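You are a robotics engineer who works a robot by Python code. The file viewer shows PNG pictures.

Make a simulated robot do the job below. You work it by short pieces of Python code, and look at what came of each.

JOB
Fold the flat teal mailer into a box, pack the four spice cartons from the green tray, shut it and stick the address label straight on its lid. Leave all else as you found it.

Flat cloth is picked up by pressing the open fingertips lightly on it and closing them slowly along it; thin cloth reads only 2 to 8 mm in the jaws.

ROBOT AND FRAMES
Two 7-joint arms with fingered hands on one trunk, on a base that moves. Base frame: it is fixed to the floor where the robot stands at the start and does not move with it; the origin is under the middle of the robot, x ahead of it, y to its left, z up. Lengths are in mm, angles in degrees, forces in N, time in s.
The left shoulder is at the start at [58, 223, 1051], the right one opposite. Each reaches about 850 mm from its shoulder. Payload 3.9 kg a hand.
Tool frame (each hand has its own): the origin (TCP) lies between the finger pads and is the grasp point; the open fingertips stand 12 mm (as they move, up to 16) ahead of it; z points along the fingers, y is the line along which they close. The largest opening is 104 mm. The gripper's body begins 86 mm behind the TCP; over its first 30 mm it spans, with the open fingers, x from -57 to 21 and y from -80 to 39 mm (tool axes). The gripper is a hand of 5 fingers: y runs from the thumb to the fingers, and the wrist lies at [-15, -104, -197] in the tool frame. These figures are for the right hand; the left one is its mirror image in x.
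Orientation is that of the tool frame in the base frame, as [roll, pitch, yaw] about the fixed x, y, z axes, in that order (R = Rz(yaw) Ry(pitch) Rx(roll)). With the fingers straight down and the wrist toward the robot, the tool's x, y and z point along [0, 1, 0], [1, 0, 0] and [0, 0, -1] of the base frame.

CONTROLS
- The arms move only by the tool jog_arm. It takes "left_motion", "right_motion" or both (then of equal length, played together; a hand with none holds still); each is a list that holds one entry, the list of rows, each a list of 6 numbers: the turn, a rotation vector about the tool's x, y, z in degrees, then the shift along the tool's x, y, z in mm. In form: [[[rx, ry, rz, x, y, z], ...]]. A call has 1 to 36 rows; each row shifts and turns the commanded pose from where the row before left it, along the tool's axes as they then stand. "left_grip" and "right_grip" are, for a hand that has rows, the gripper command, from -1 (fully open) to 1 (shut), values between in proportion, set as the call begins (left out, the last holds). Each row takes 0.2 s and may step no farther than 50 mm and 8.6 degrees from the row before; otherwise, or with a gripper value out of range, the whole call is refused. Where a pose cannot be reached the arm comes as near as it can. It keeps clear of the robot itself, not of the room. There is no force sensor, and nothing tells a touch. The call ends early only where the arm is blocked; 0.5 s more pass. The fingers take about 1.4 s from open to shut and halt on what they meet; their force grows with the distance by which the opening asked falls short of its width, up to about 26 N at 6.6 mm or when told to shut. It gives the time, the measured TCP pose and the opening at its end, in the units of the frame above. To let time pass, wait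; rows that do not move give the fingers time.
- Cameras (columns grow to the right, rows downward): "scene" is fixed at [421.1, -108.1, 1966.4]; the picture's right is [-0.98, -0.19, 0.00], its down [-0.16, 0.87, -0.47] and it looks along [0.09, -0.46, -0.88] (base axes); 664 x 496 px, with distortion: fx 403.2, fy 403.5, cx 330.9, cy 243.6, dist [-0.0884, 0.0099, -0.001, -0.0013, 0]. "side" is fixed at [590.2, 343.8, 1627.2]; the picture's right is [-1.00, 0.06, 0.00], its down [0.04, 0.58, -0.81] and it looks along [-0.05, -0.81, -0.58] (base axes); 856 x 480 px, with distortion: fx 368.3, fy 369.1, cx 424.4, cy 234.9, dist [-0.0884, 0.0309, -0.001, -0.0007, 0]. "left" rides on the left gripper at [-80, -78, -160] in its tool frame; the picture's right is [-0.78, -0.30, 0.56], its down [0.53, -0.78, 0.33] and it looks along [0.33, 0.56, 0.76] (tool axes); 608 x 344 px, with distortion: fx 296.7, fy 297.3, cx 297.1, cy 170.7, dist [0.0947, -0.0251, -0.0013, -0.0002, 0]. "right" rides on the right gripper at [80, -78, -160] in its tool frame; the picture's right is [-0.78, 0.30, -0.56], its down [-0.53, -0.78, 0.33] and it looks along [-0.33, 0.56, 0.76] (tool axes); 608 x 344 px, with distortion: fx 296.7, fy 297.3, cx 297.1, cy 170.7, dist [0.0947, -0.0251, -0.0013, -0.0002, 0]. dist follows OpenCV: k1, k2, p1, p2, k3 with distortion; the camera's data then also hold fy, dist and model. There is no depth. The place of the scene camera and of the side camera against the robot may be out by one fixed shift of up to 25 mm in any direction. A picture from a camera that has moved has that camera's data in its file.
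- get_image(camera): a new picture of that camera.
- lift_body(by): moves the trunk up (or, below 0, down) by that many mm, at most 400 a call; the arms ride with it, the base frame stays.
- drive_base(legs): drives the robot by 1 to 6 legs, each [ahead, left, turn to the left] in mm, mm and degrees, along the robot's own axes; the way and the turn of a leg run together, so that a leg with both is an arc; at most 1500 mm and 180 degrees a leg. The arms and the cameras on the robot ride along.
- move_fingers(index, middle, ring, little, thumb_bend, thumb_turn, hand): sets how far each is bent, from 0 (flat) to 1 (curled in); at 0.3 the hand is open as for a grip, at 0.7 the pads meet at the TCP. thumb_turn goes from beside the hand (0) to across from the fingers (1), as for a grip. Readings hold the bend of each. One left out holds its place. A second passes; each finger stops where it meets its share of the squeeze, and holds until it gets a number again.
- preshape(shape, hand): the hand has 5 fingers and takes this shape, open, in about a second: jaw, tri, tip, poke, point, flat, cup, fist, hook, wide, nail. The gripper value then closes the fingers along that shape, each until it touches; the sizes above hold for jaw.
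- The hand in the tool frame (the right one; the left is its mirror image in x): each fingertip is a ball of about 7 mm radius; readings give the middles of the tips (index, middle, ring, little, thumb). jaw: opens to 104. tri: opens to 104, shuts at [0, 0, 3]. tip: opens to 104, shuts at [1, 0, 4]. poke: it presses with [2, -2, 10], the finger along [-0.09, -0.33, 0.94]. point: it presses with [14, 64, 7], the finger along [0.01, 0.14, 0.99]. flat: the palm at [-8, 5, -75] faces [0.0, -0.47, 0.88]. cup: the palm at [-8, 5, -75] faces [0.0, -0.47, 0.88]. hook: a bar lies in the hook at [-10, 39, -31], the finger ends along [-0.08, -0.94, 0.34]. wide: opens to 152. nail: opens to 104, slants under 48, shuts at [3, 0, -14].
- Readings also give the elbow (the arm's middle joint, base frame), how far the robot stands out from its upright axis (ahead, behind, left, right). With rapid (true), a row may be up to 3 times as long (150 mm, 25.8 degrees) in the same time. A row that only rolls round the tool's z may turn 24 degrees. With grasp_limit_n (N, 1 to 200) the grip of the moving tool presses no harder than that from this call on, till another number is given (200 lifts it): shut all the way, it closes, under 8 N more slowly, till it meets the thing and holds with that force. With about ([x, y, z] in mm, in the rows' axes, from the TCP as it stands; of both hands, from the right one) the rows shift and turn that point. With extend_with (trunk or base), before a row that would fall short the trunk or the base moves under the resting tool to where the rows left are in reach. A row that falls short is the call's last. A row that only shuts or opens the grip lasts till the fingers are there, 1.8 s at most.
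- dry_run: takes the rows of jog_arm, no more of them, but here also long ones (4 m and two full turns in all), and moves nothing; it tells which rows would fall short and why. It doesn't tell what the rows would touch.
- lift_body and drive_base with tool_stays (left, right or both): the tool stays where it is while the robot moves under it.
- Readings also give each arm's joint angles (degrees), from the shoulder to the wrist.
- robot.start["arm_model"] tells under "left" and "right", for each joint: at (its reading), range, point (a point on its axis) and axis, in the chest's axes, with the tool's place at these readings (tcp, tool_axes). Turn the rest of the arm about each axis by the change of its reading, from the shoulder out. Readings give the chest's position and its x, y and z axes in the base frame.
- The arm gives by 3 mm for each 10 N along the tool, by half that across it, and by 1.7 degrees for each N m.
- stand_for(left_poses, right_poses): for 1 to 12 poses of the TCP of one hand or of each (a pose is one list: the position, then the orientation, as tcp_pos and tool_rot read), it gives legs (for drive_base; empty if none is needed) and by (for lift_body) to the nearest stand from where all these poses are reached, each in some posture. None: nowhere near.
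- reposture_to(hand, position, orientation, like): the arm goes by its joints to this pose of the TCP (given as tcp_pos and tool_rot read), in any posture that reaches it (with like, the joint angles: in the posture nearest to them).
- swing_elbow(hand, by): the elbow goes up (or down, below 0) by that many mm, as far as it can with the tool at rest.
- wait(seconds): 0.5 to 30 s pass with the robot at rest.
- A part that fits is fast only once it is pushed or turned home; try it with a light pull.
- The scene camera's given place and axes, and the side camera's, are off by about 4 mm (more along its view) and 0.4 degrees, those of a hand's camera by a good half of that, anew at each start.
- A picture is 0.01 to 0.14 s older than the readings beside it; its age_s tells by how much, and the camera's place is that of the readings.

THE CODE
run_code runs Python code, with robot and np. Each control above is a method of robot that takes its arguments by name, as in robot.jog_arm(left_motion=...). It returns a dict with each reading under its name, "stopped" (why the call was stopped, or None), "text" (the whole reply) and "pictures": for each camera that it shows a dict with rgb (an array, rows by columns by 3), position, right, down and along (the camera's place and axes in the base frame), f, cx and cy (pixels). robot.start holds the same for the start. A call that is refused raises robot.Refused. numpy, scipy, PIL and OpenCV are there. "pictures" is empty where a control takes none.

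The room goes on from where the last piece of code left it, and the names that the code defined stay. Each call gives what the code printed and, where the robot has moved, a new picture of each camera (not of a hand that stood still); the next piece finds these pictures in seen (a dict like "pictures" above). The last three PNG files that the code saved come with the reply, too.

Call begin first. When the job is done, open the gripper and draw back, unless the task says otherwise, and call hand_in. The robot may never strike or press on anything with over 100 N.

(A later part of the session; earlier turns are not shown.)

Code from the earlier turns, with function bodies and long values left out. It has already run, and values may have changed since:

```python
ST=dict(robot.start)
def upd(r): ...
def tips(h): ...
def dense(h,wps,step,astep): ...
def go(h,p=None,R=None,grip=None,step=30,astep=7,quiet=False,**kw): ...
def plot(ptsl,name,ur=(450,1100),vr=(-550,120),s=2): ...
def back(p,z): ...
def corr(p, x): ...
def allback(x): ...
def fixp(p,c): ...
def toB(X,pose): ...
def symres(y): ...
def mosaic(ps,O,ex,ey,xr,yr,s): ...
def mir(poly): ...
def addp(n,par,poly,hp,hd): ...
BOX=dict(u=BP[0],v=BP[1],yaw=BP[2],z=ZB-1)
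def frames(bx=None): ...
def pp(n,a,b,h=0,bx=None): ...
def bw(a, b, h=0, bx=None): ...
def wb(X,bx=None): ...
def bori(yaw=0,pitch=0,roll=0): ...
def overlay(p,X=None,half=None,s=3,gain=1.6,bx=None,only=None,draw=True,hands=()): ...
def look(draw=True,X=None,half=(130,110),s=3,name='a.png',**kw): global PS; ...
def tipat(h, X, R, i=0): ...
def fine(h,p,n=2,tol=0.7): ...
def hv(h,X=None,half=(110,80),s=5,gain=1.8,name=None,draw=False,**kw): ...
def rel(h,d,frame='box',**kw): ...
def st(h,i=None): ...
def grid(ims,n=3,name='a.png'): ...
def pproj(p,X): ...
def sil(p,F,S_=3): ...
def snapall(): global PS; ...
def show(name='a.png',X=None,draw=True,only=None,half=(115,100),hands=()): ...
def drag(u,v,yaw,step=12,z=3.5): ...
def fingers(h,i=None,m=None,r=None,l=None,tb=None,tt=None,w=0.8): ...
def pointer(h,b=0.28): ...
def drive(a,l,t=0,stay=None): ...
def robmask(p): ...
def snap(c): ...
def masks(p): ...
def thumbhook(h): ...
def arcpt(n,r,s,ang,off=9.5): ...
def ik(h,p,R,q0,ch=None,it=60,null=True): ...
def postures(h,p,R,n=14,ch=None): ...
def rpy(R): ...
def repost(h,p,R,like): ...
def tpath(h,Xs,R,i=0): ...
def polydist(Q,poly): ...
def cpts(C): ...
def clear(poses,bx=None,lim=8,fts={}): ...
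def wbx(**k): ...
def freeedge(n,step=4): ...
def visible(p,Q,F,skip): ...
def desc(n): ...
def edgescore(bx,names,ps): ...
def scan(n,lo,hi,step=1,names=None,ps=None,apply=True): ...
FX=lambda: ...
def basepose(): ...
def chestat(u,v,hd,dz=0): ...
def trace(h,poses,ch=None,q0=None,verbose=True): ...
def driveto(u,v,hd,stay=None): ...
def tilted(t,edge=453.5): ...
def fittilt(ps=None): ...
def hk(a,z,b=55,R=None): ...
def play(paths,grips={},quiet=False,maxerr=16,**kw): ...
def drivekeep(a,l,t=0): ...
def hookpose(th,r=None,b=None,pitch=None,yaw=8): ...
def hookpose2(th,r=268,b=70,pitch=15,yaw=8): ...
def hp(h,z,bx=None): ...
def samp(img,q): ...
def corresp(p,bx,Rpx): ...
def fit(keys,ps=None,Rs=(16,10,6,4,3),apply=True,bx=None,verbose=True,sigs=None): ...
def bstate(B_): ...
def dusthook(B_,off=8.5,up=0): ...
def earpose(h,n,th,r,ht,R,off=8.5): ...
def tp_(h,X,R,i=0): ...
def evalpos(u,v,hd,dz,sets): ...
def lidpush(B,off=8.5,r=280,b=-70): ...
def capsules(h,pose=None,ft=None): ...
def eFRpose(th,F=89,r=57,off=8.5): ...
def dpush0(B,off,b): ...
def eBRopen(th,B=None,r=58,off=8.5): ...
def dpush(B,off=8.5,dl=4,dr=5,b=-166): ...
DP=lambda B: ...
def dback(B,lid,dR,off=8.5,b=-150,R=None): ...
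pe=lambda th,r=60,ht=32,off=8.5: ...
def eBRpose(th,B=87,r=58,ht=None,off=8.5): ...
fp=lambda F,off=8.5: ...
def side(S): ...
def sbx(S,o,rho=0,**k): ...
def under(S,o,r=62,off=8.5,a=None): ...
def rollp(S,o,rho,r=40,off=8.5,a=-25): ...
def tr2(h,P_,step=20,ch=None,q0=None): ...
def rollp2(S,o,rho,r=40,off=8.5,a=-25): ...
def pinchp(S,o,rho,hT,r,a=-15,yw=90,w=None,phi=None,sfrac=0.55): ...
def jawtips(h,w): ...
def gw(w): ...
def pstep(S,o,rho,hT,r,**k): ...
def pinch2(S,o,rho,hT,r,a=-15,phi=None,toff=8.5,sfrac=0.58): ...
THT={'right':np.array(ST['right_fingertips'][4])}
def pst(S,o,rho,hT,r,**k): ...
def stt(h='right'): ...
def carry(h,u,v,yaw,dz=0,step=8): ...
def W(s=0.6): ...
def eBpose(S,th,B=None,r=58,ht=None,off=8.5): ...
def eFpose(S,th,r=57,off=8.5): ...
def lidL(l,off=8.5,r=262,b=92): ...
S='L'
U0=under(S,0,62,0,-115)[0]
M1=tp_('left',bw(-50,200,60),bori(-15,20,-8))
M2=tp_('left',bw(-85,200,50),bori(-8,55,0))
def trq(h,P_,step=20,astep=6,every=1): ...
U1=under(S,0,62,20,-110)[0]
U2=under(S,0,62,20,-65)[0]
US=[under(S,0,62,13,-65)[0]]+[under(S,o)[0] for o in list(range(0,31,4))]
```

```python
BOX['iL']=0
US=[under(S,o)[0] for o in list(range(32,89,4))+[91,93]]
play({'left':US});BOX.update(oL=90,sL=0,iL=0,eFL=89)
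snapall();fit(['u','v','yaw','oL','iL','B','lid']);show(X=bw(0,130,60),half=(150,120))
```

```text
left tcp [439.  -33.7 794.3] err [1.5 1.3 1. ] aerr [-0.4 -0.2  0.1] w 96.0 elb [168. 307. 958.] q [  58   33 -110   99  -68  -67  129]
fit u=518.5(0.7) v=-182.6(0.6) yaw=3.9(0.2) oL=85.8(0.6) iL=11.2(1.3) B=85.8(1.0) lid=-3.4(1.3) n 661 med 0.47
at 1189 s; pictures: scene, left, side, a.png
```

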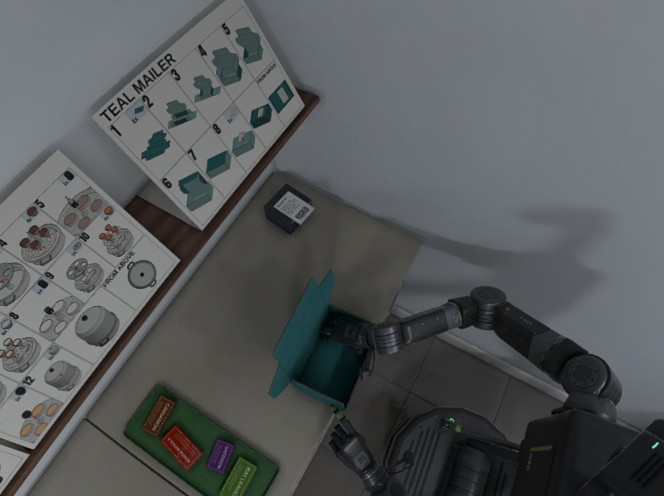

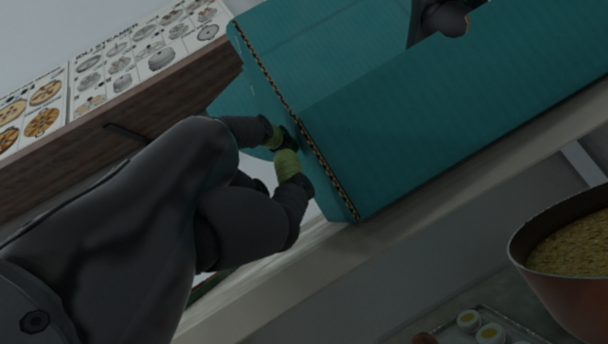

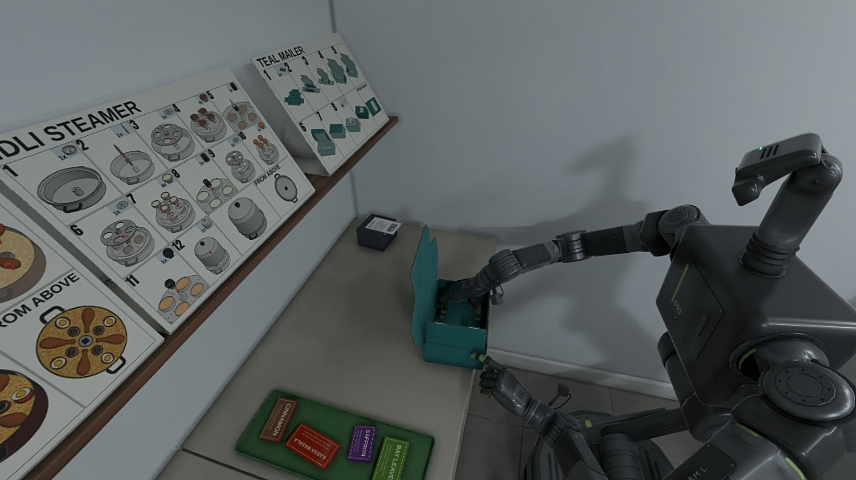

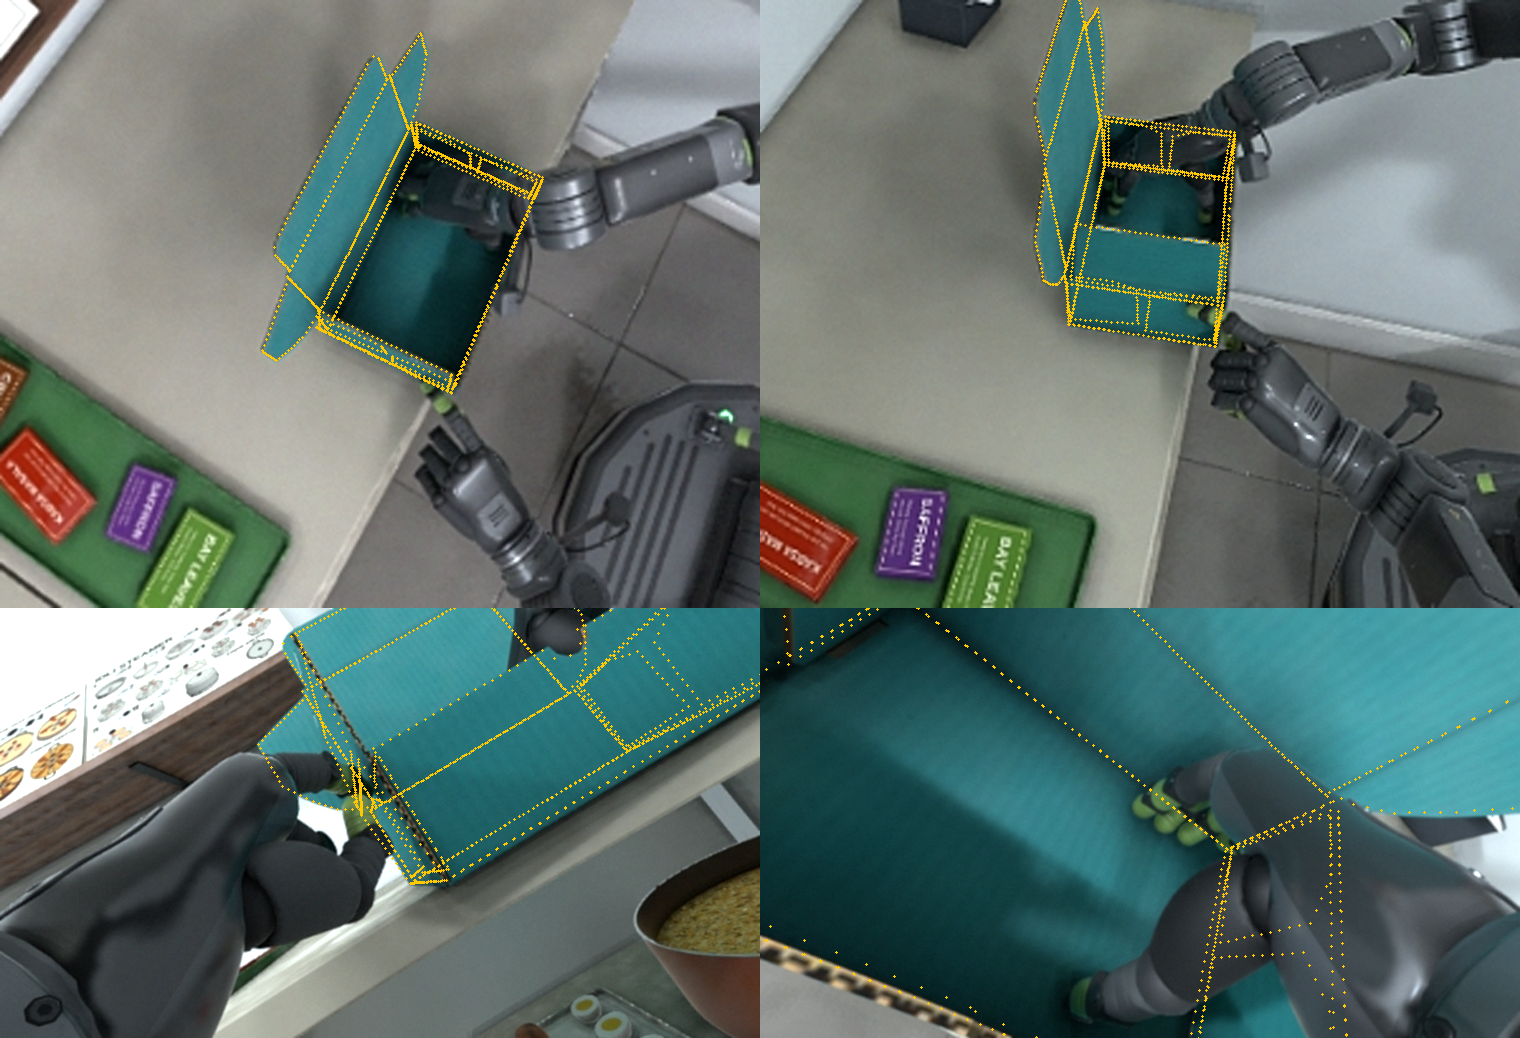

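```python
US=[under(S,o,off=f)[0] for o,f in[(88,9),(82,9),(76,9),(70,10),(64,11),(58,13),(52,15),(48,18)]]
play({'left':US});BOX.update(oL=61,sL=0,iL=0,eFL=85,u=516.3,v=-182,B=84.7,lid=-2.5)
snapall();fit(['u','v','yaw','oL','B','lid']);show(X=bw(0,150,60),half=(150,120))
R0p=rollp(S,BOX['oL'],0,off=25)[0]
print(wb(tips('left')[0]),wb(R0p[0]),wb(pp('iL',-25,245,-25)))
RET=[tp_('left',bw(-55,205,45),bori(-10,68,0)),tp_('left',bw(-50,235,70),bori(-5,50,0)),tp_('left',bw(-40,230,80),bori(-10,20,-10)),tp_('left',bw(-35,215,85),bori(-12,15,-35)),R0p]
trq('left',RET,every=2)
for po in dense('left',RET,30,15): print(wb(po[0]).round(0),clear({'left':po},BOX,10))
```

```text
left tcp [444.1   4.  759.5] err [ 1.8 -1.1  0.7] aerr [-0.2 -0.3  0.2] w 0.0 elb [153. 275. 918.] q [  50   28 -110   82  -79  -82  138]
fit u=517.3(0.8) v=-183.2(0.6) yaw=4.1(0.2) oL=53.0(3.1) B=85.2(1.0) lid=-2.9(1.2) n 537 med 0.47
[-47.2 173.3  33.6] [-82.8 230.8  60.8] [-25.  215.6  82.5]
0 [ 28.  32. -77.  89. -94. -63. 130.] 0 [ 66. 293. 870.]
2 [ 17.  34. -61. 101. -86. -52. 115.] 0 [ 15. 298. 858.]
4 [  7.  31. -46. 112. -68. -42.  91.] 0 [-27. 285. 845.]
6 [  7.  32. -40. 120. -43. -45.  69.] 0 [-27. 288. 847.]
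8 [ 13.  34. -39. 125. -19. -52.  57.] 0 [ -1. 304. 859.]
10 [ 20.  37. -38. 127.   2. -61.  52.] 0 [ 31. 319. 877.]
12 [ 26.  41. -40. 126.  16. -61.  54.] 0 [ 51. 339. 900.]
14 [ 27.  44. -39. 123.  26. -53.  57.] 0 [ 49. 352. 911.]
16 [ 27.  45. -38. 119.  37. -45.  57.] 0 [ 46. 358. 917.]
18 [ 29.  47. -40. 113.  51. -35.  50.] 0 [ 49. 366. 927.]
[-68. 208. -20.] 
[-75. 223. -13.] 
[-82. 238.   5.] 
[-88. 253.  22.] 
[-91. 252.  34.] 
[-93. 251.  45.] 
[-95. 250.  56.] 
[-94. 240.  60.] 
[-93. 230.  63.] 
[-83. 231.  61.]
at 1191 s; pictures: scene, left, side, a.png
```

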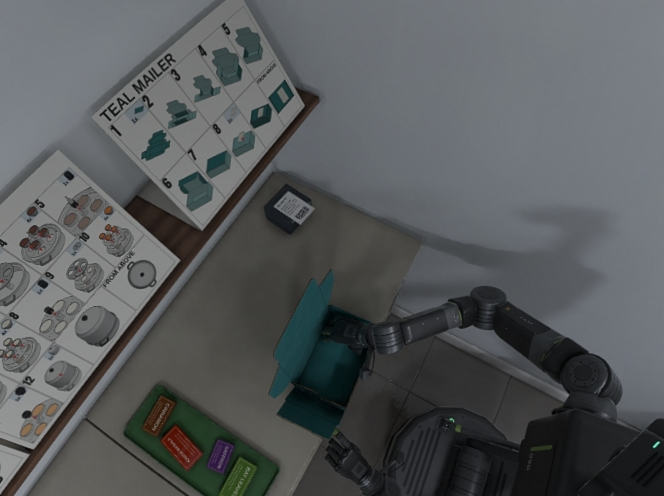

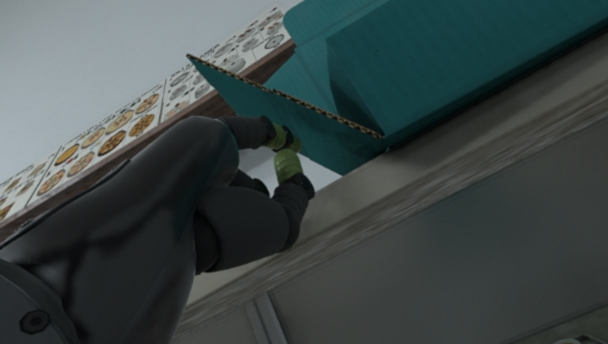

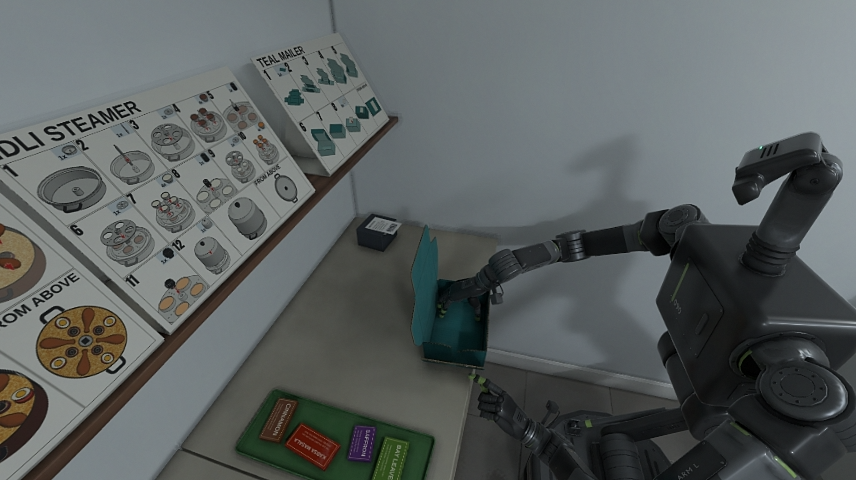

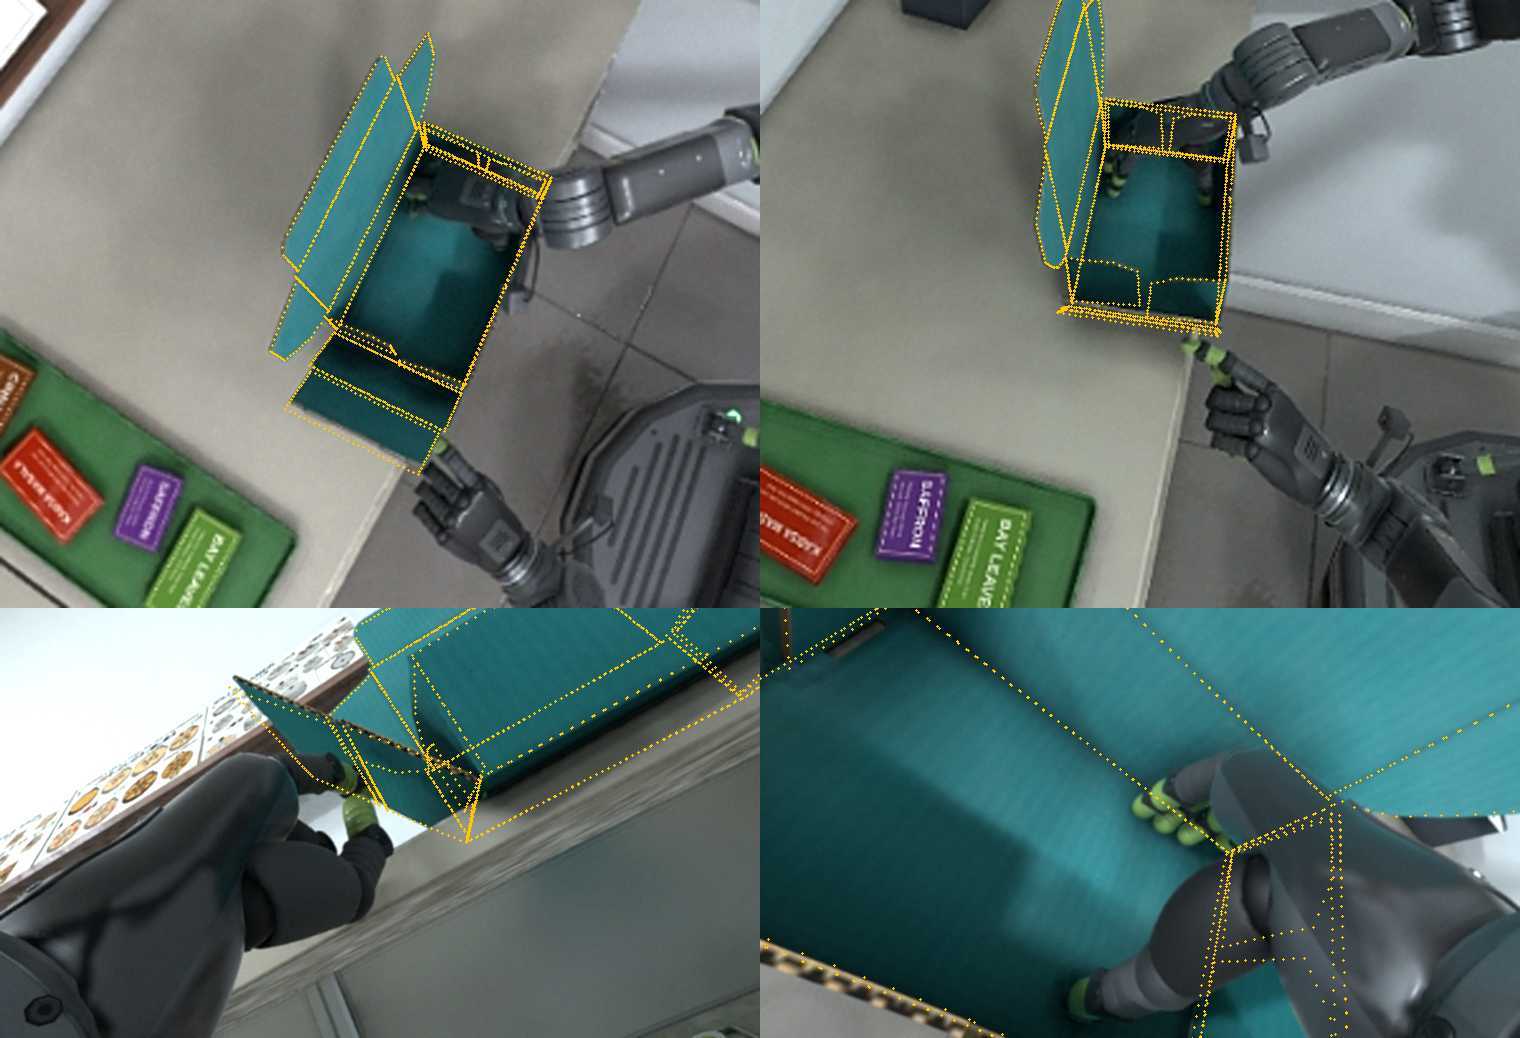

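```python
BOX.update(oL=57,u=516.5,v=-182.3,yaw=3.9)
fit(['oL','iL','u','v','yaw'],Rs=(6,4,3))
oo=BOX['oL'];print(oo)
R0p=rollp(S,57,0,off=24)[0]
RET=[tp_('left',bw(-55,205,45),bori(-10,68,0)),tp_('left',bw(-50,235,70),bori(-5,50,0)),tp_('left',bw(-40,230,80),bori(-10,20,-10)),tp_('left',bw(-35,218,85),bori(-12,15,-35)),R0p]
for po in dense('left',RET,30,15): print(clear({'left':po},wbx(oL=57,iL=0),10),end='|')
for o,r in [(57,0),(70,5),(84,18),(90,38),(90,70),(90,105)]:
    po,bx=rollp(S,o,r);print(o,r,clear({'left':po},bx,8),clear({'left':po,'right':None},bx,-20))
po,bx=rollp2(S,90,128,42,8.5,-22);print(clear({'left':po},bx,8),clear({'left':po,'right':None},bx,-20))
play({'left':dense('left',RET,15,5)})
snapall();fit(['u','v','yaw','oL','iL']);show(X=bw(0,150,60),half=(150,120))
```

```text
fit oL=55.1(1.0) iL=4.1(2.3) u=517.2(0.4) v=-183.0(0.6) yaw=4.1(0.2) n 621 med 0.53
55.1
||||||||||57 0 l.f0-iL:-1 l.th-iL:4 HANDS f0-cam:157
70 5 l.f0-iL:-1 HANDS f0-cam:127
84 18 l.f0-iL:-1 HANDS th-cam:85
90 38 l.f0-iL:0 HANDS th-cam:57
90 70 l.f0-iL:-1 HANDS th-cam:42
90 105 l.f0-iL:-1 HANDS palm-cam:32
l.f0-iL:-1 HANDS palm-cam:23
left tcp [420.   32.6 854. ] err [ 1.3 -1.7  0.9] aerr [-0.1 -0.2  0.1] w 0.0 elb [ 112.  404. 1055.] q [ 71  58 -94 114  18 -19 105]
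fit u=516.6(0.3) v=-182.0(0.5) yaw=4.0(0.2) oL=54.5(0.5) iL=5.9(1.3) n 828 med 0.68
at 1196 s; pictures: scene, left, side, a.png
```

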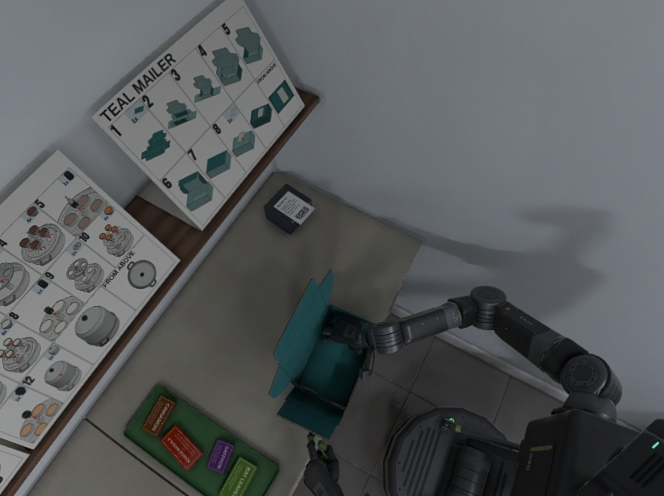

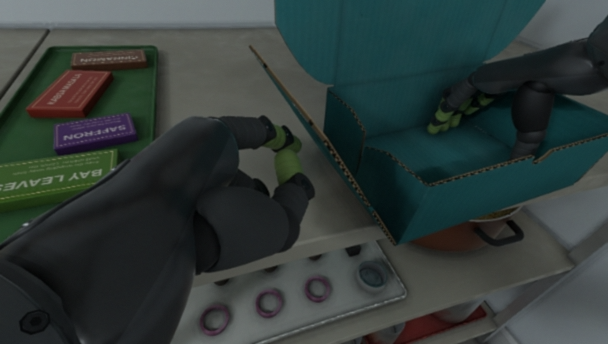

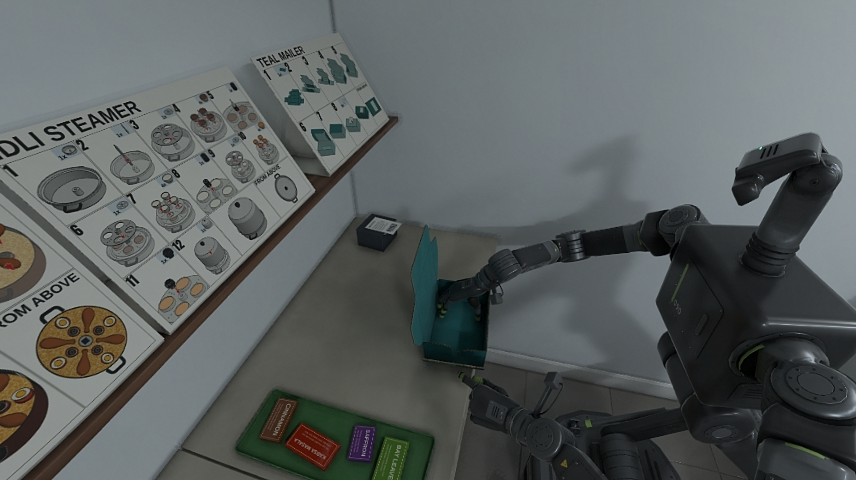

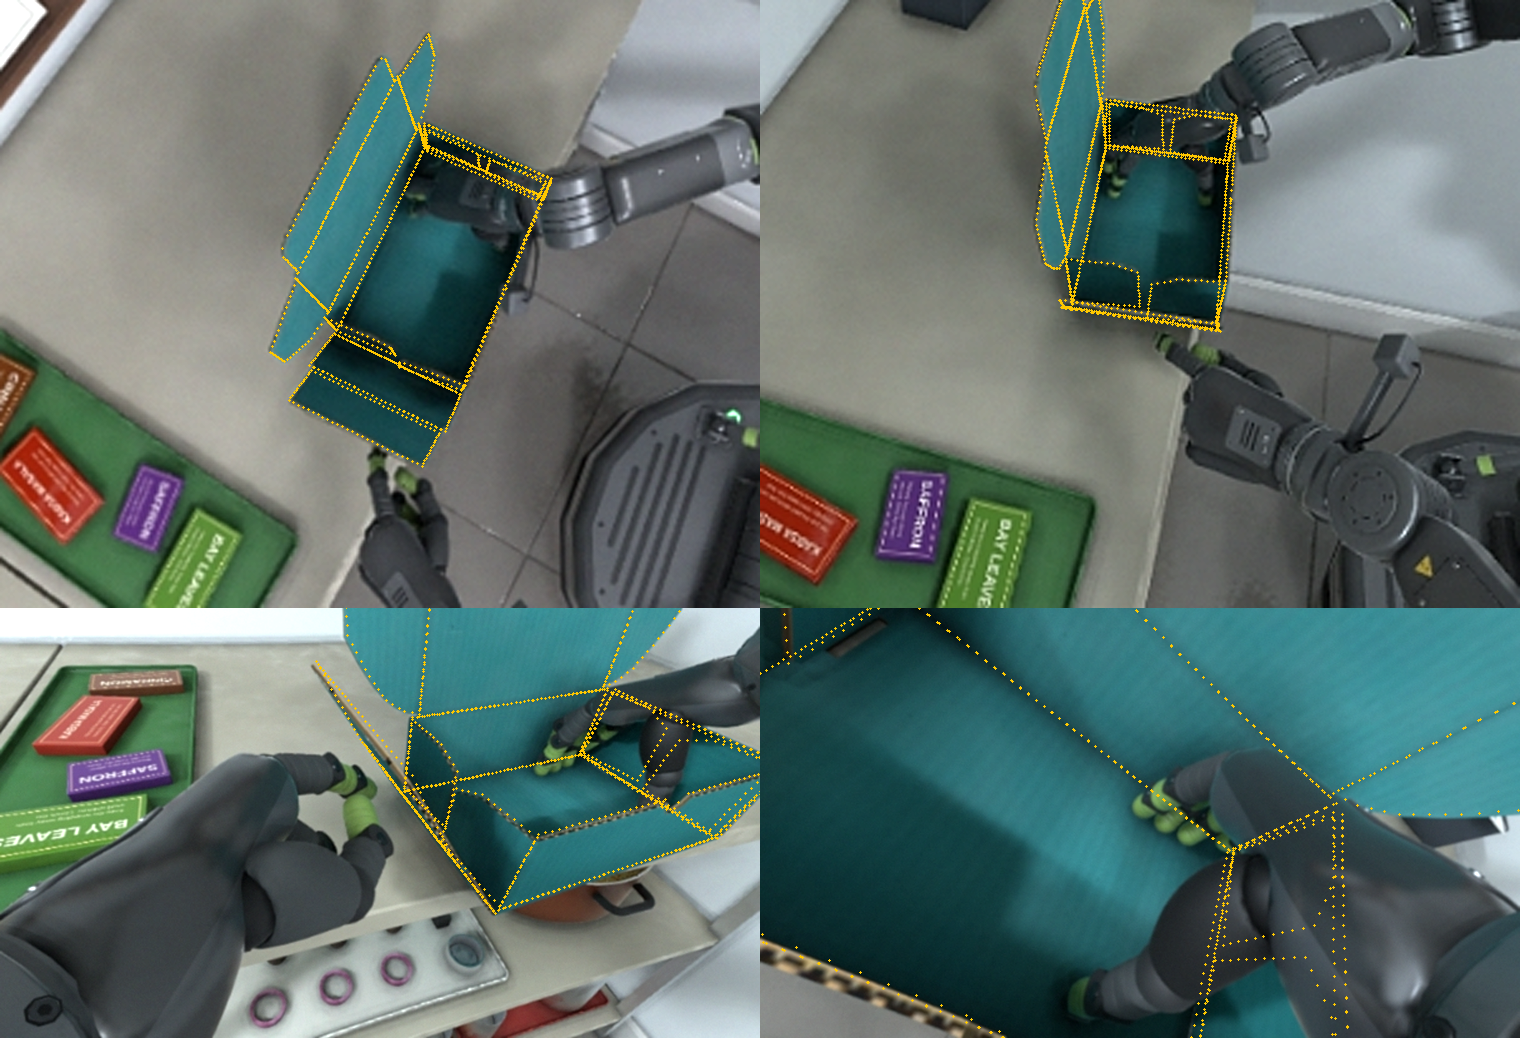

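```python
seq=[(57,1),(60,2),(64,3),(68,4),(72,6),(76,9),(80,13),(84,18),(87,24),(89,31),(90,38),(90,46),(90,54),(90,62),(90,70)]
P_=[rollp(S,56,0,off=15)[0]]+[rollp(S,o,r)[0] for o,r in seq]
print(tr2('left',P_))
play({'left':P_});BOX.update(sbx(S,90,70));BOX.update(eFL=89)
snapall();fit(['u','v','yaw','oL','sL','iL'],Rs=(8,6,4,3));show(X=bw(0,110,70),half=(150,120))
```

```text
end [ 72.  28. -77. 111.  40. -71.  71.] minm 26 maxdq 22 err 0 elbv 285..401
left tcp [429.  -80.2 882.9] err [ 1.3 -2.7  2.3] aerr [-0.3 -0.5  0.3] w 0.0 elb [ 246.  284. 1138.] q [  96   28 -105  111   45  -55   91]
fit u=516.4(0.4) v=-182.3(0.6) yaw=4.0(0.2) oL=91.7(1.7) sL=36.5(20.6) iL=26.7(21.3) n 597 med 0.63
at 1200 s; pictures: scene, left, side, a.png
```

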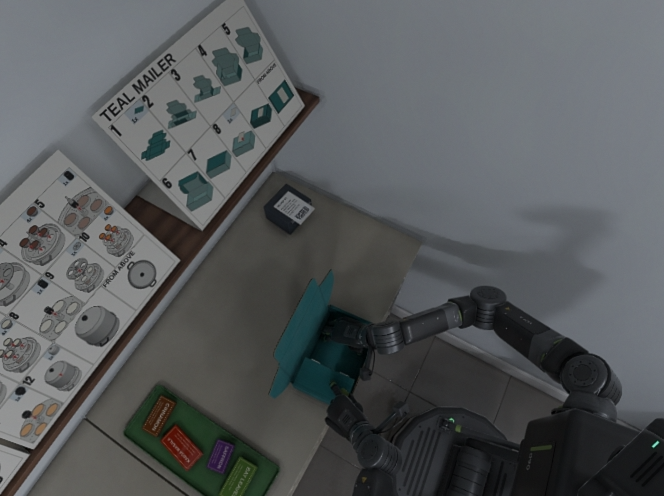

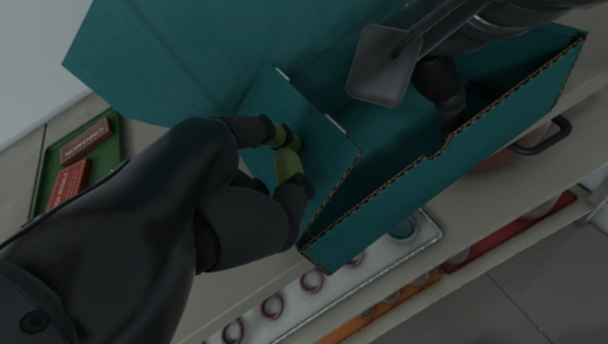

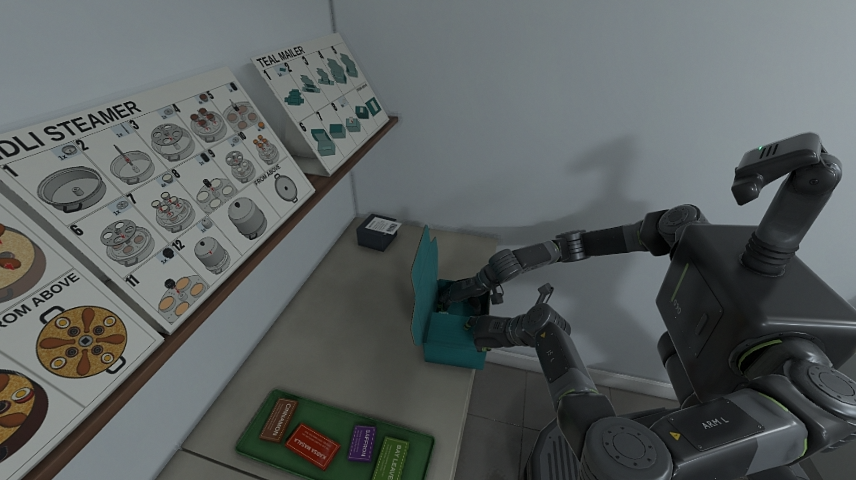

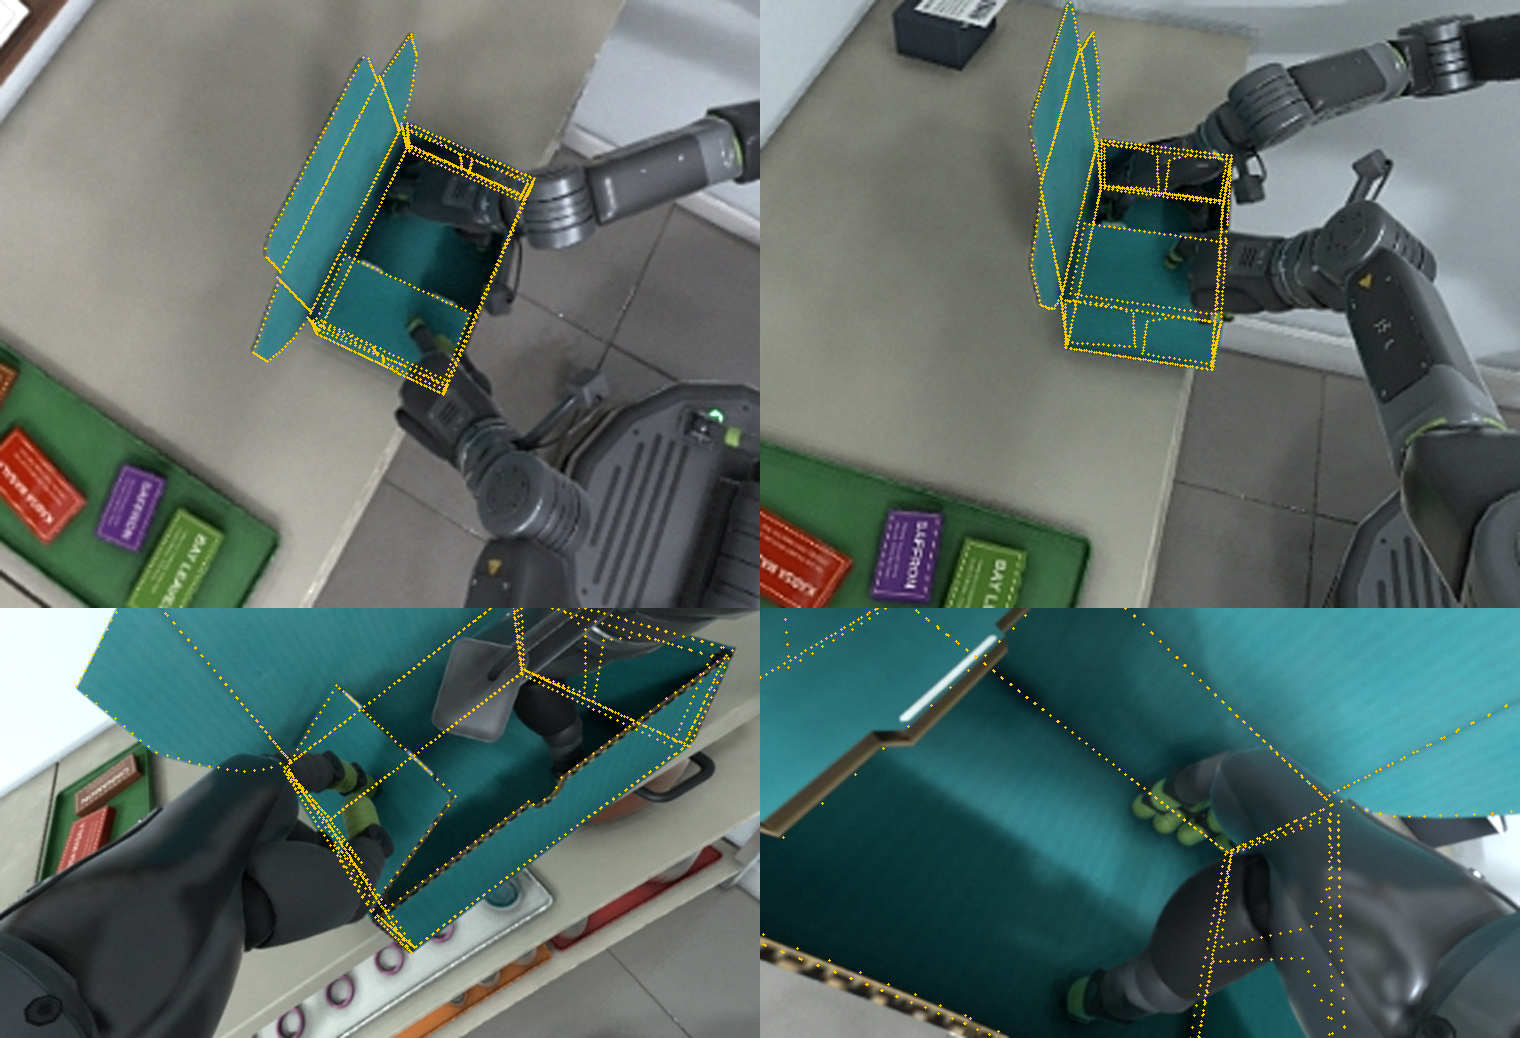

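```python
P_=[rollp(S,90,r)[0] for r in (77,84,91,98,105)]
play({'left':P_});BOX.update(sbx(S,90,100))
snapall();fit(['u','v','yaw','oL','iL','F'],Rs=(8,6,4,3));show(X=bw(0,110,70),half=(150,120));print(wb(tips('left')[0]))
```

```text
left tcp [427.9 -86.3 862.5] err [ 1.6 -3.   0.9] aerr [-0.1 -0.2  0.1] w 96.2 elb [ 259.  251. 1148.] q [  98   21 -108  107   50  -60   87]
fit u=516.5(0.4) v=-182.3(0.6) yaw=4.0(0.2) oL=94.3(1.2) iL=50.3(4.2) F=87.5(0.7) n 628 med 0.57
[-25.6  72.6  77.8]
at 1201 s; pictures: scene, left, side, a.png
```

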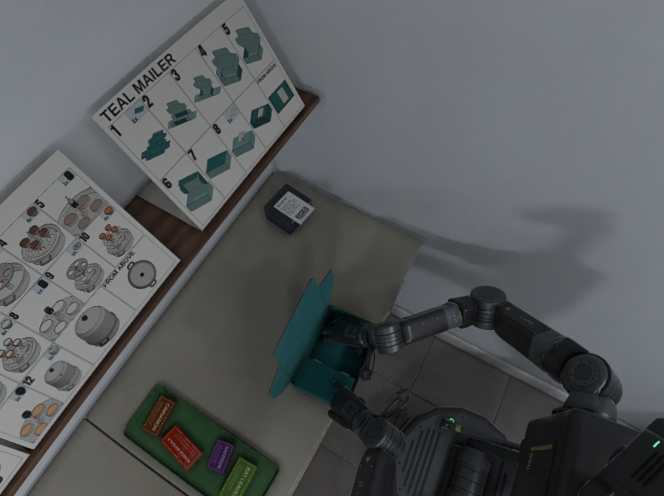

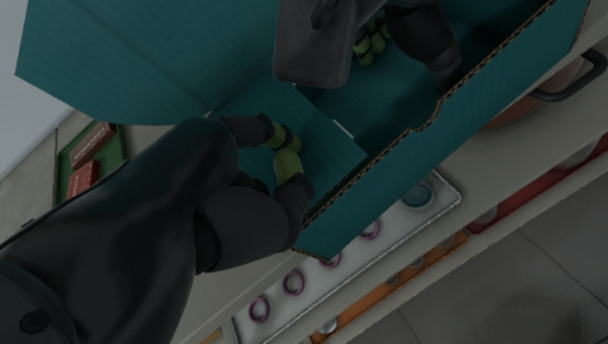

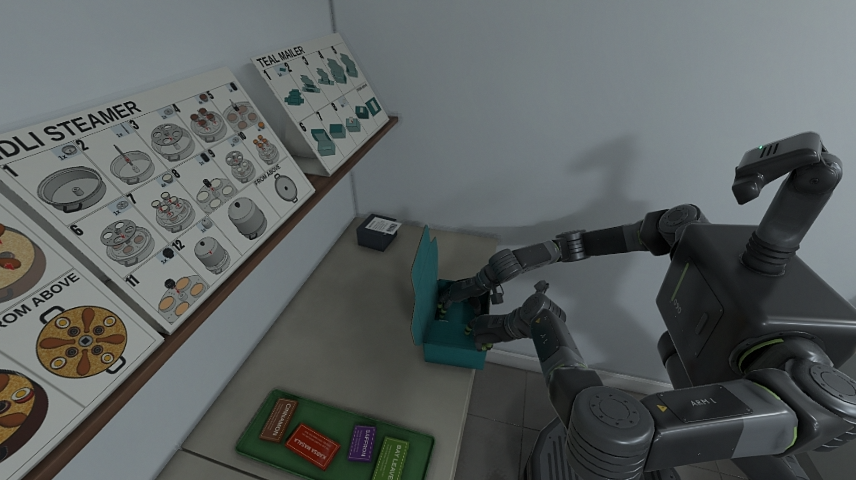

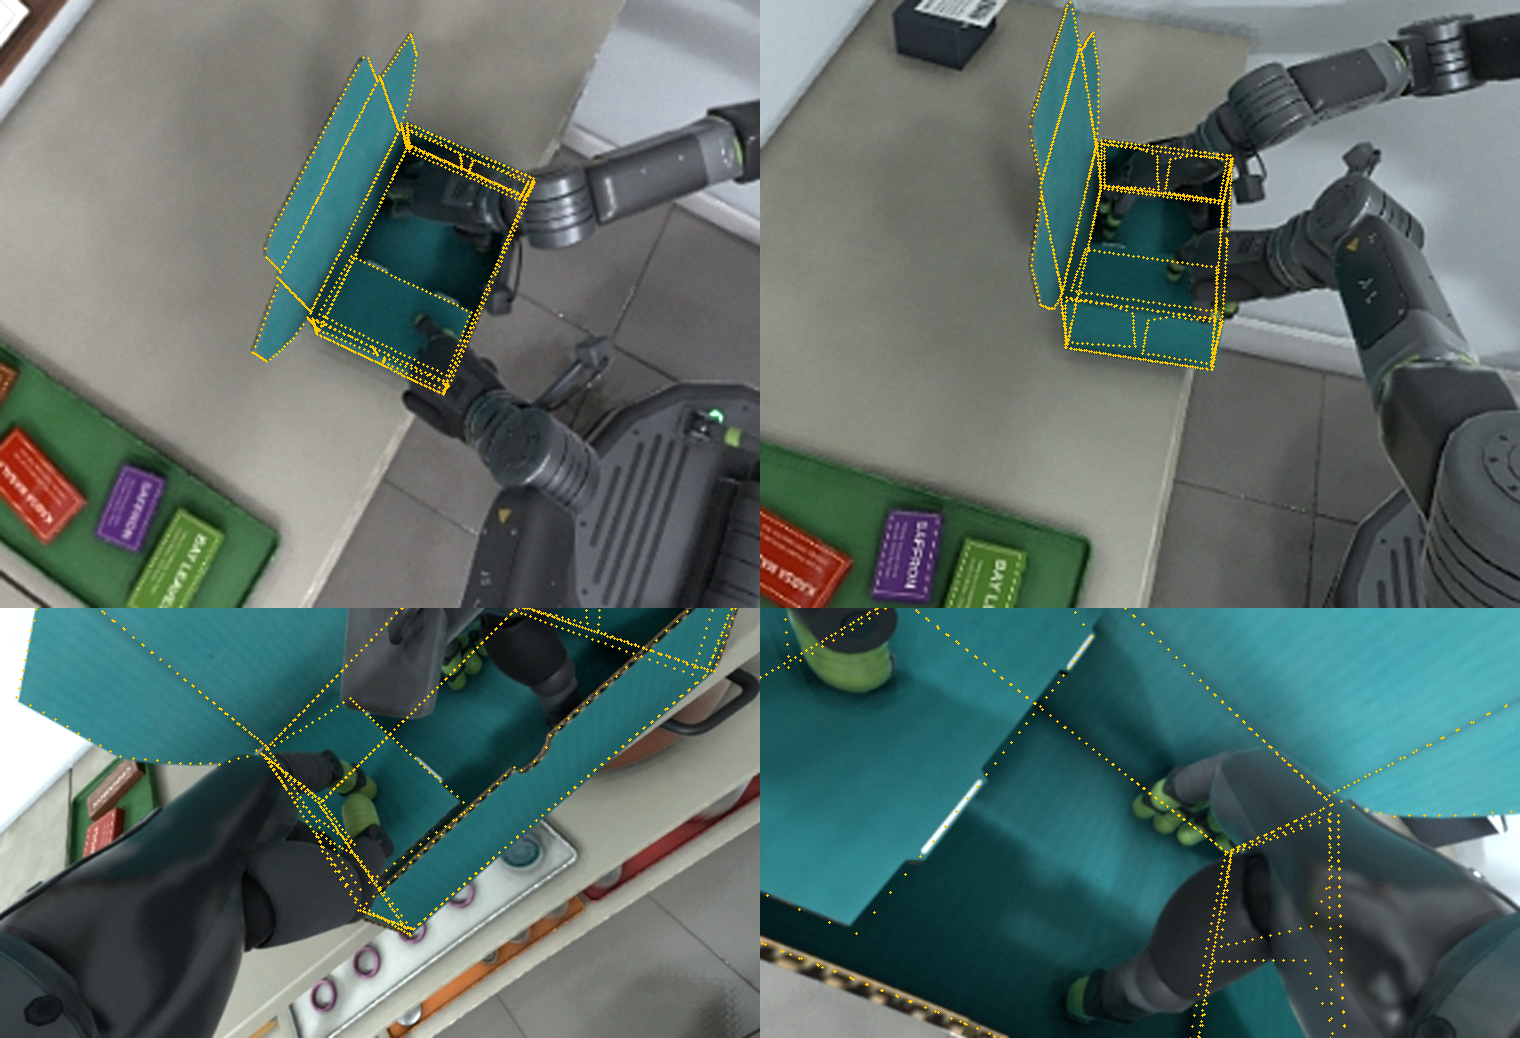

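```python
P_=[rollp2(S,90,r,42,8.5,-22)[0] for r in (110,115,120,124,128)]
play({'left':P_});print(wb(tips('left')[0]))
snapall();BOX.update(sbx(S,91,124));fit(['oL','iL'],Rs=(8,6,4,3))
P_=[rollp2(S,o,r,42,f,-22)[0] for o,r,f in ((90,120,10),(88,112,11),(85,104,12),(80,98,14),(75,92,17),(70,88,22),(68,86,35))]
play({'left':P_})
snapall();BOX.update(sbx(S,68,88));BOX['eFL']=85;fit(['u','v','yaw','oL','iL'],Rs=(16,10,6,4,3));show(X=bw(0,110,70),half=(150,120));print(wb(tips('left')[0]))
```

```text
left tcp [431.8 -84.1 855.3] err [-0.1 -0.8  0.7] aerr [-0.1 -0.4 -0.2] w 96.2 elb [ 274.  209. 1163.] q [ 100   13 -110   98   63  -65   77]
[-22.2  74.9  60.2]
fit oL=86.0(0.8) iL=48.4(4.7) n 574 med 0.7
left tcp [428.  -37.2 905.4] err [ 0.2 -1.5  1.2] aerr [ 0.3 -0.2  0.1] w 0.1 elb [ 217.  323. 1151.] q [  99   36 -106  115   49  -51   87]
fit u=516.0(0.3) v=-182.7(0.7) yaw=3.9(0.2) oL=65.3(0.7) iL=30.7(2.3) n 688 med 0.57
[-21.6 123.4 127.7]
at 1205 s; pictures: scene, left, side, a.png
```

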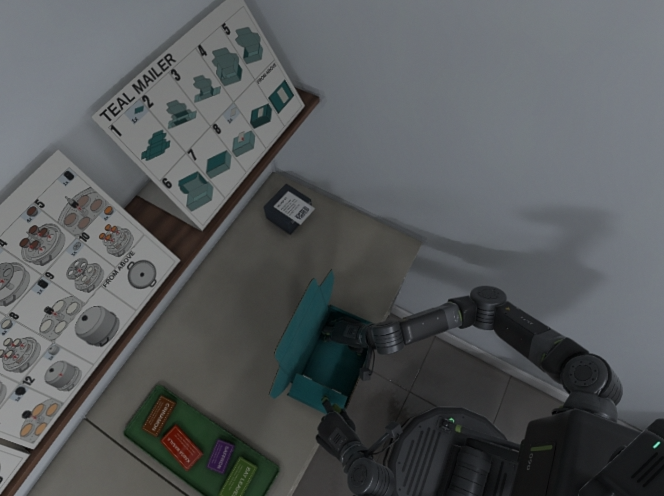

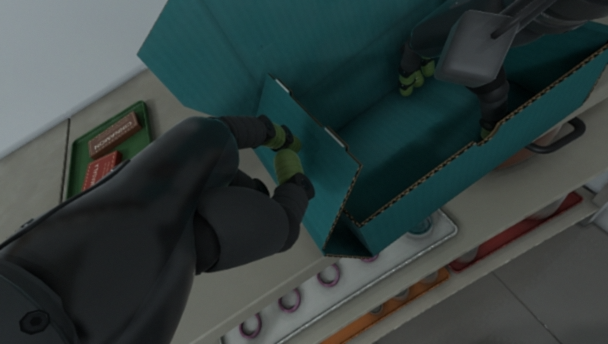

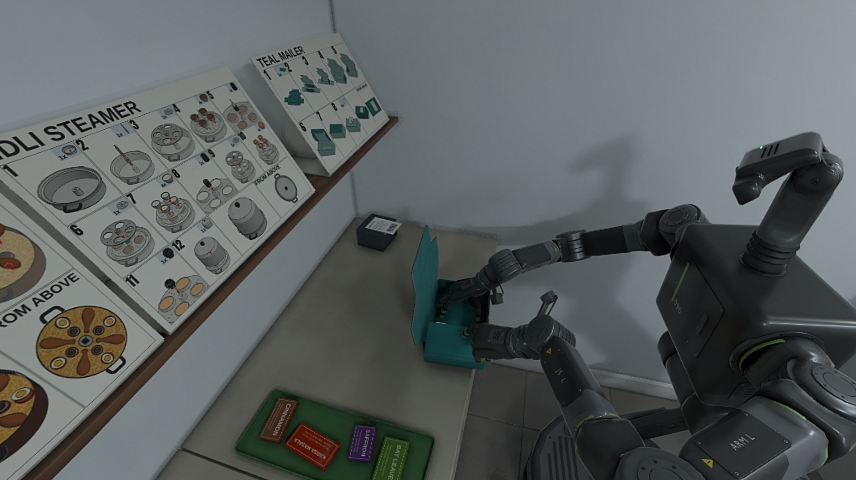

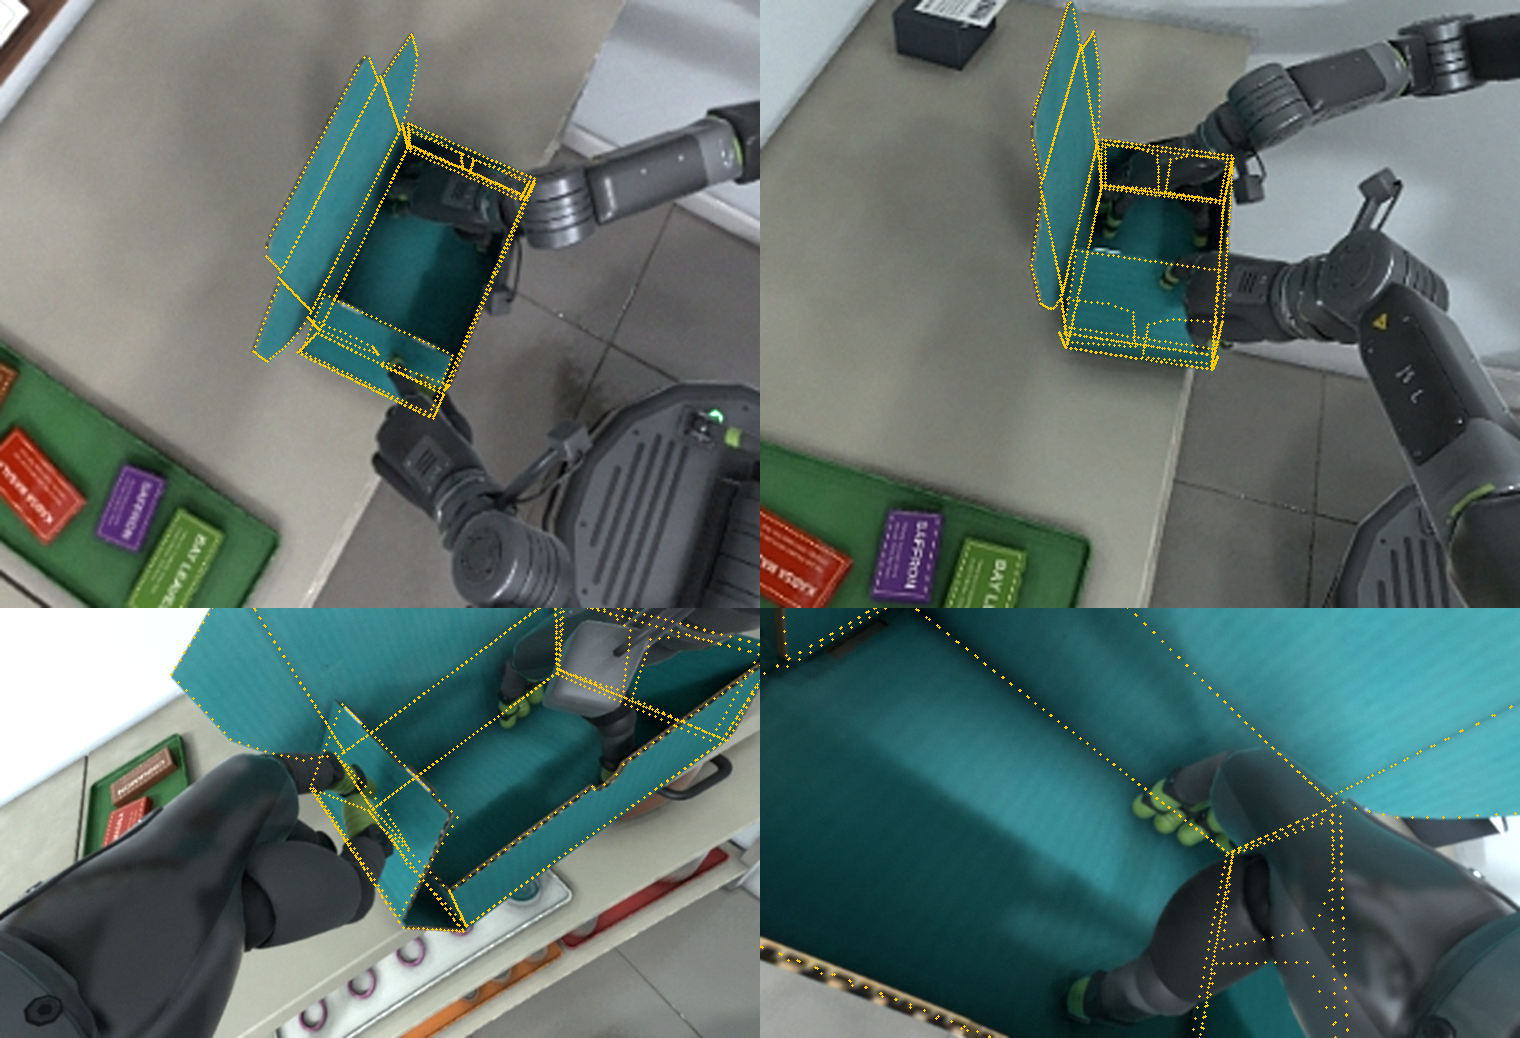

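```python
print(BOX,THT)
go('left',bw(-60,190,175),bori(-30,10,-5),step=20,astep=5)
upd(robot.preshape(shape='jaw',hand='left'));W(1.0)
fingers('left',.36,.36,.36,.36,0.6,1.0);print(ST['left_fingertips'],ST['left_bend'])
snapall();fit(['u','v','yaw','oL','sL','iL'],Rs=(8,6,4,3));show(X=bw(0,110,70),half=(150,120))
```

```text
{'u': 516.0, 'v': -182.7, 'yaw': 3.9, 'z': 783.9, 'F': 87.5, 'eFL': 85, 'eFR': 90, 'tp': 0, 'B': 85.2, 'lid': -2.9, 'tuck': -1, 'dR': -0.2, 'dL': 1, 'eBR': 90, 'oR': 89.5, 'sR': 90, 'iR': 90, 'eBL': 92.3, 'oL': 65.3, 'sL': 44.0, 'iL': 30.7} {'right': array([ -0.2, -22.6,   2.7]), 'left': array([  0.2, -22.6,   2.7])}
left tcp [442.9   1.4 961.9] err [-0.3 -1.4  1.5] aerr [-0.2 -0.2  0.4] w 0.1 elb [ 191.  347. 1197.] q [ 110   42 -109  114   60  -43   62]
[[-6.3, 51.1, 4.3], [10.6, 50.9, 3.6], [26.3, 52.2, -0.1], [43.0, 50.9, -16.3], [-0.4, -21.2, 2.1]] [0.36, 0.36, 0.36, 0.38, 0.48, 1.0]
fit u=515.3(0.4) v=-182.5(0.6) yaw=3.9(0.2) oL=66.0(1.4) sL=14.7(13.6) iL=64.8(13.2) n 631 med 0.65
at 1211 s; pictures: scene, left, side, a.png
```

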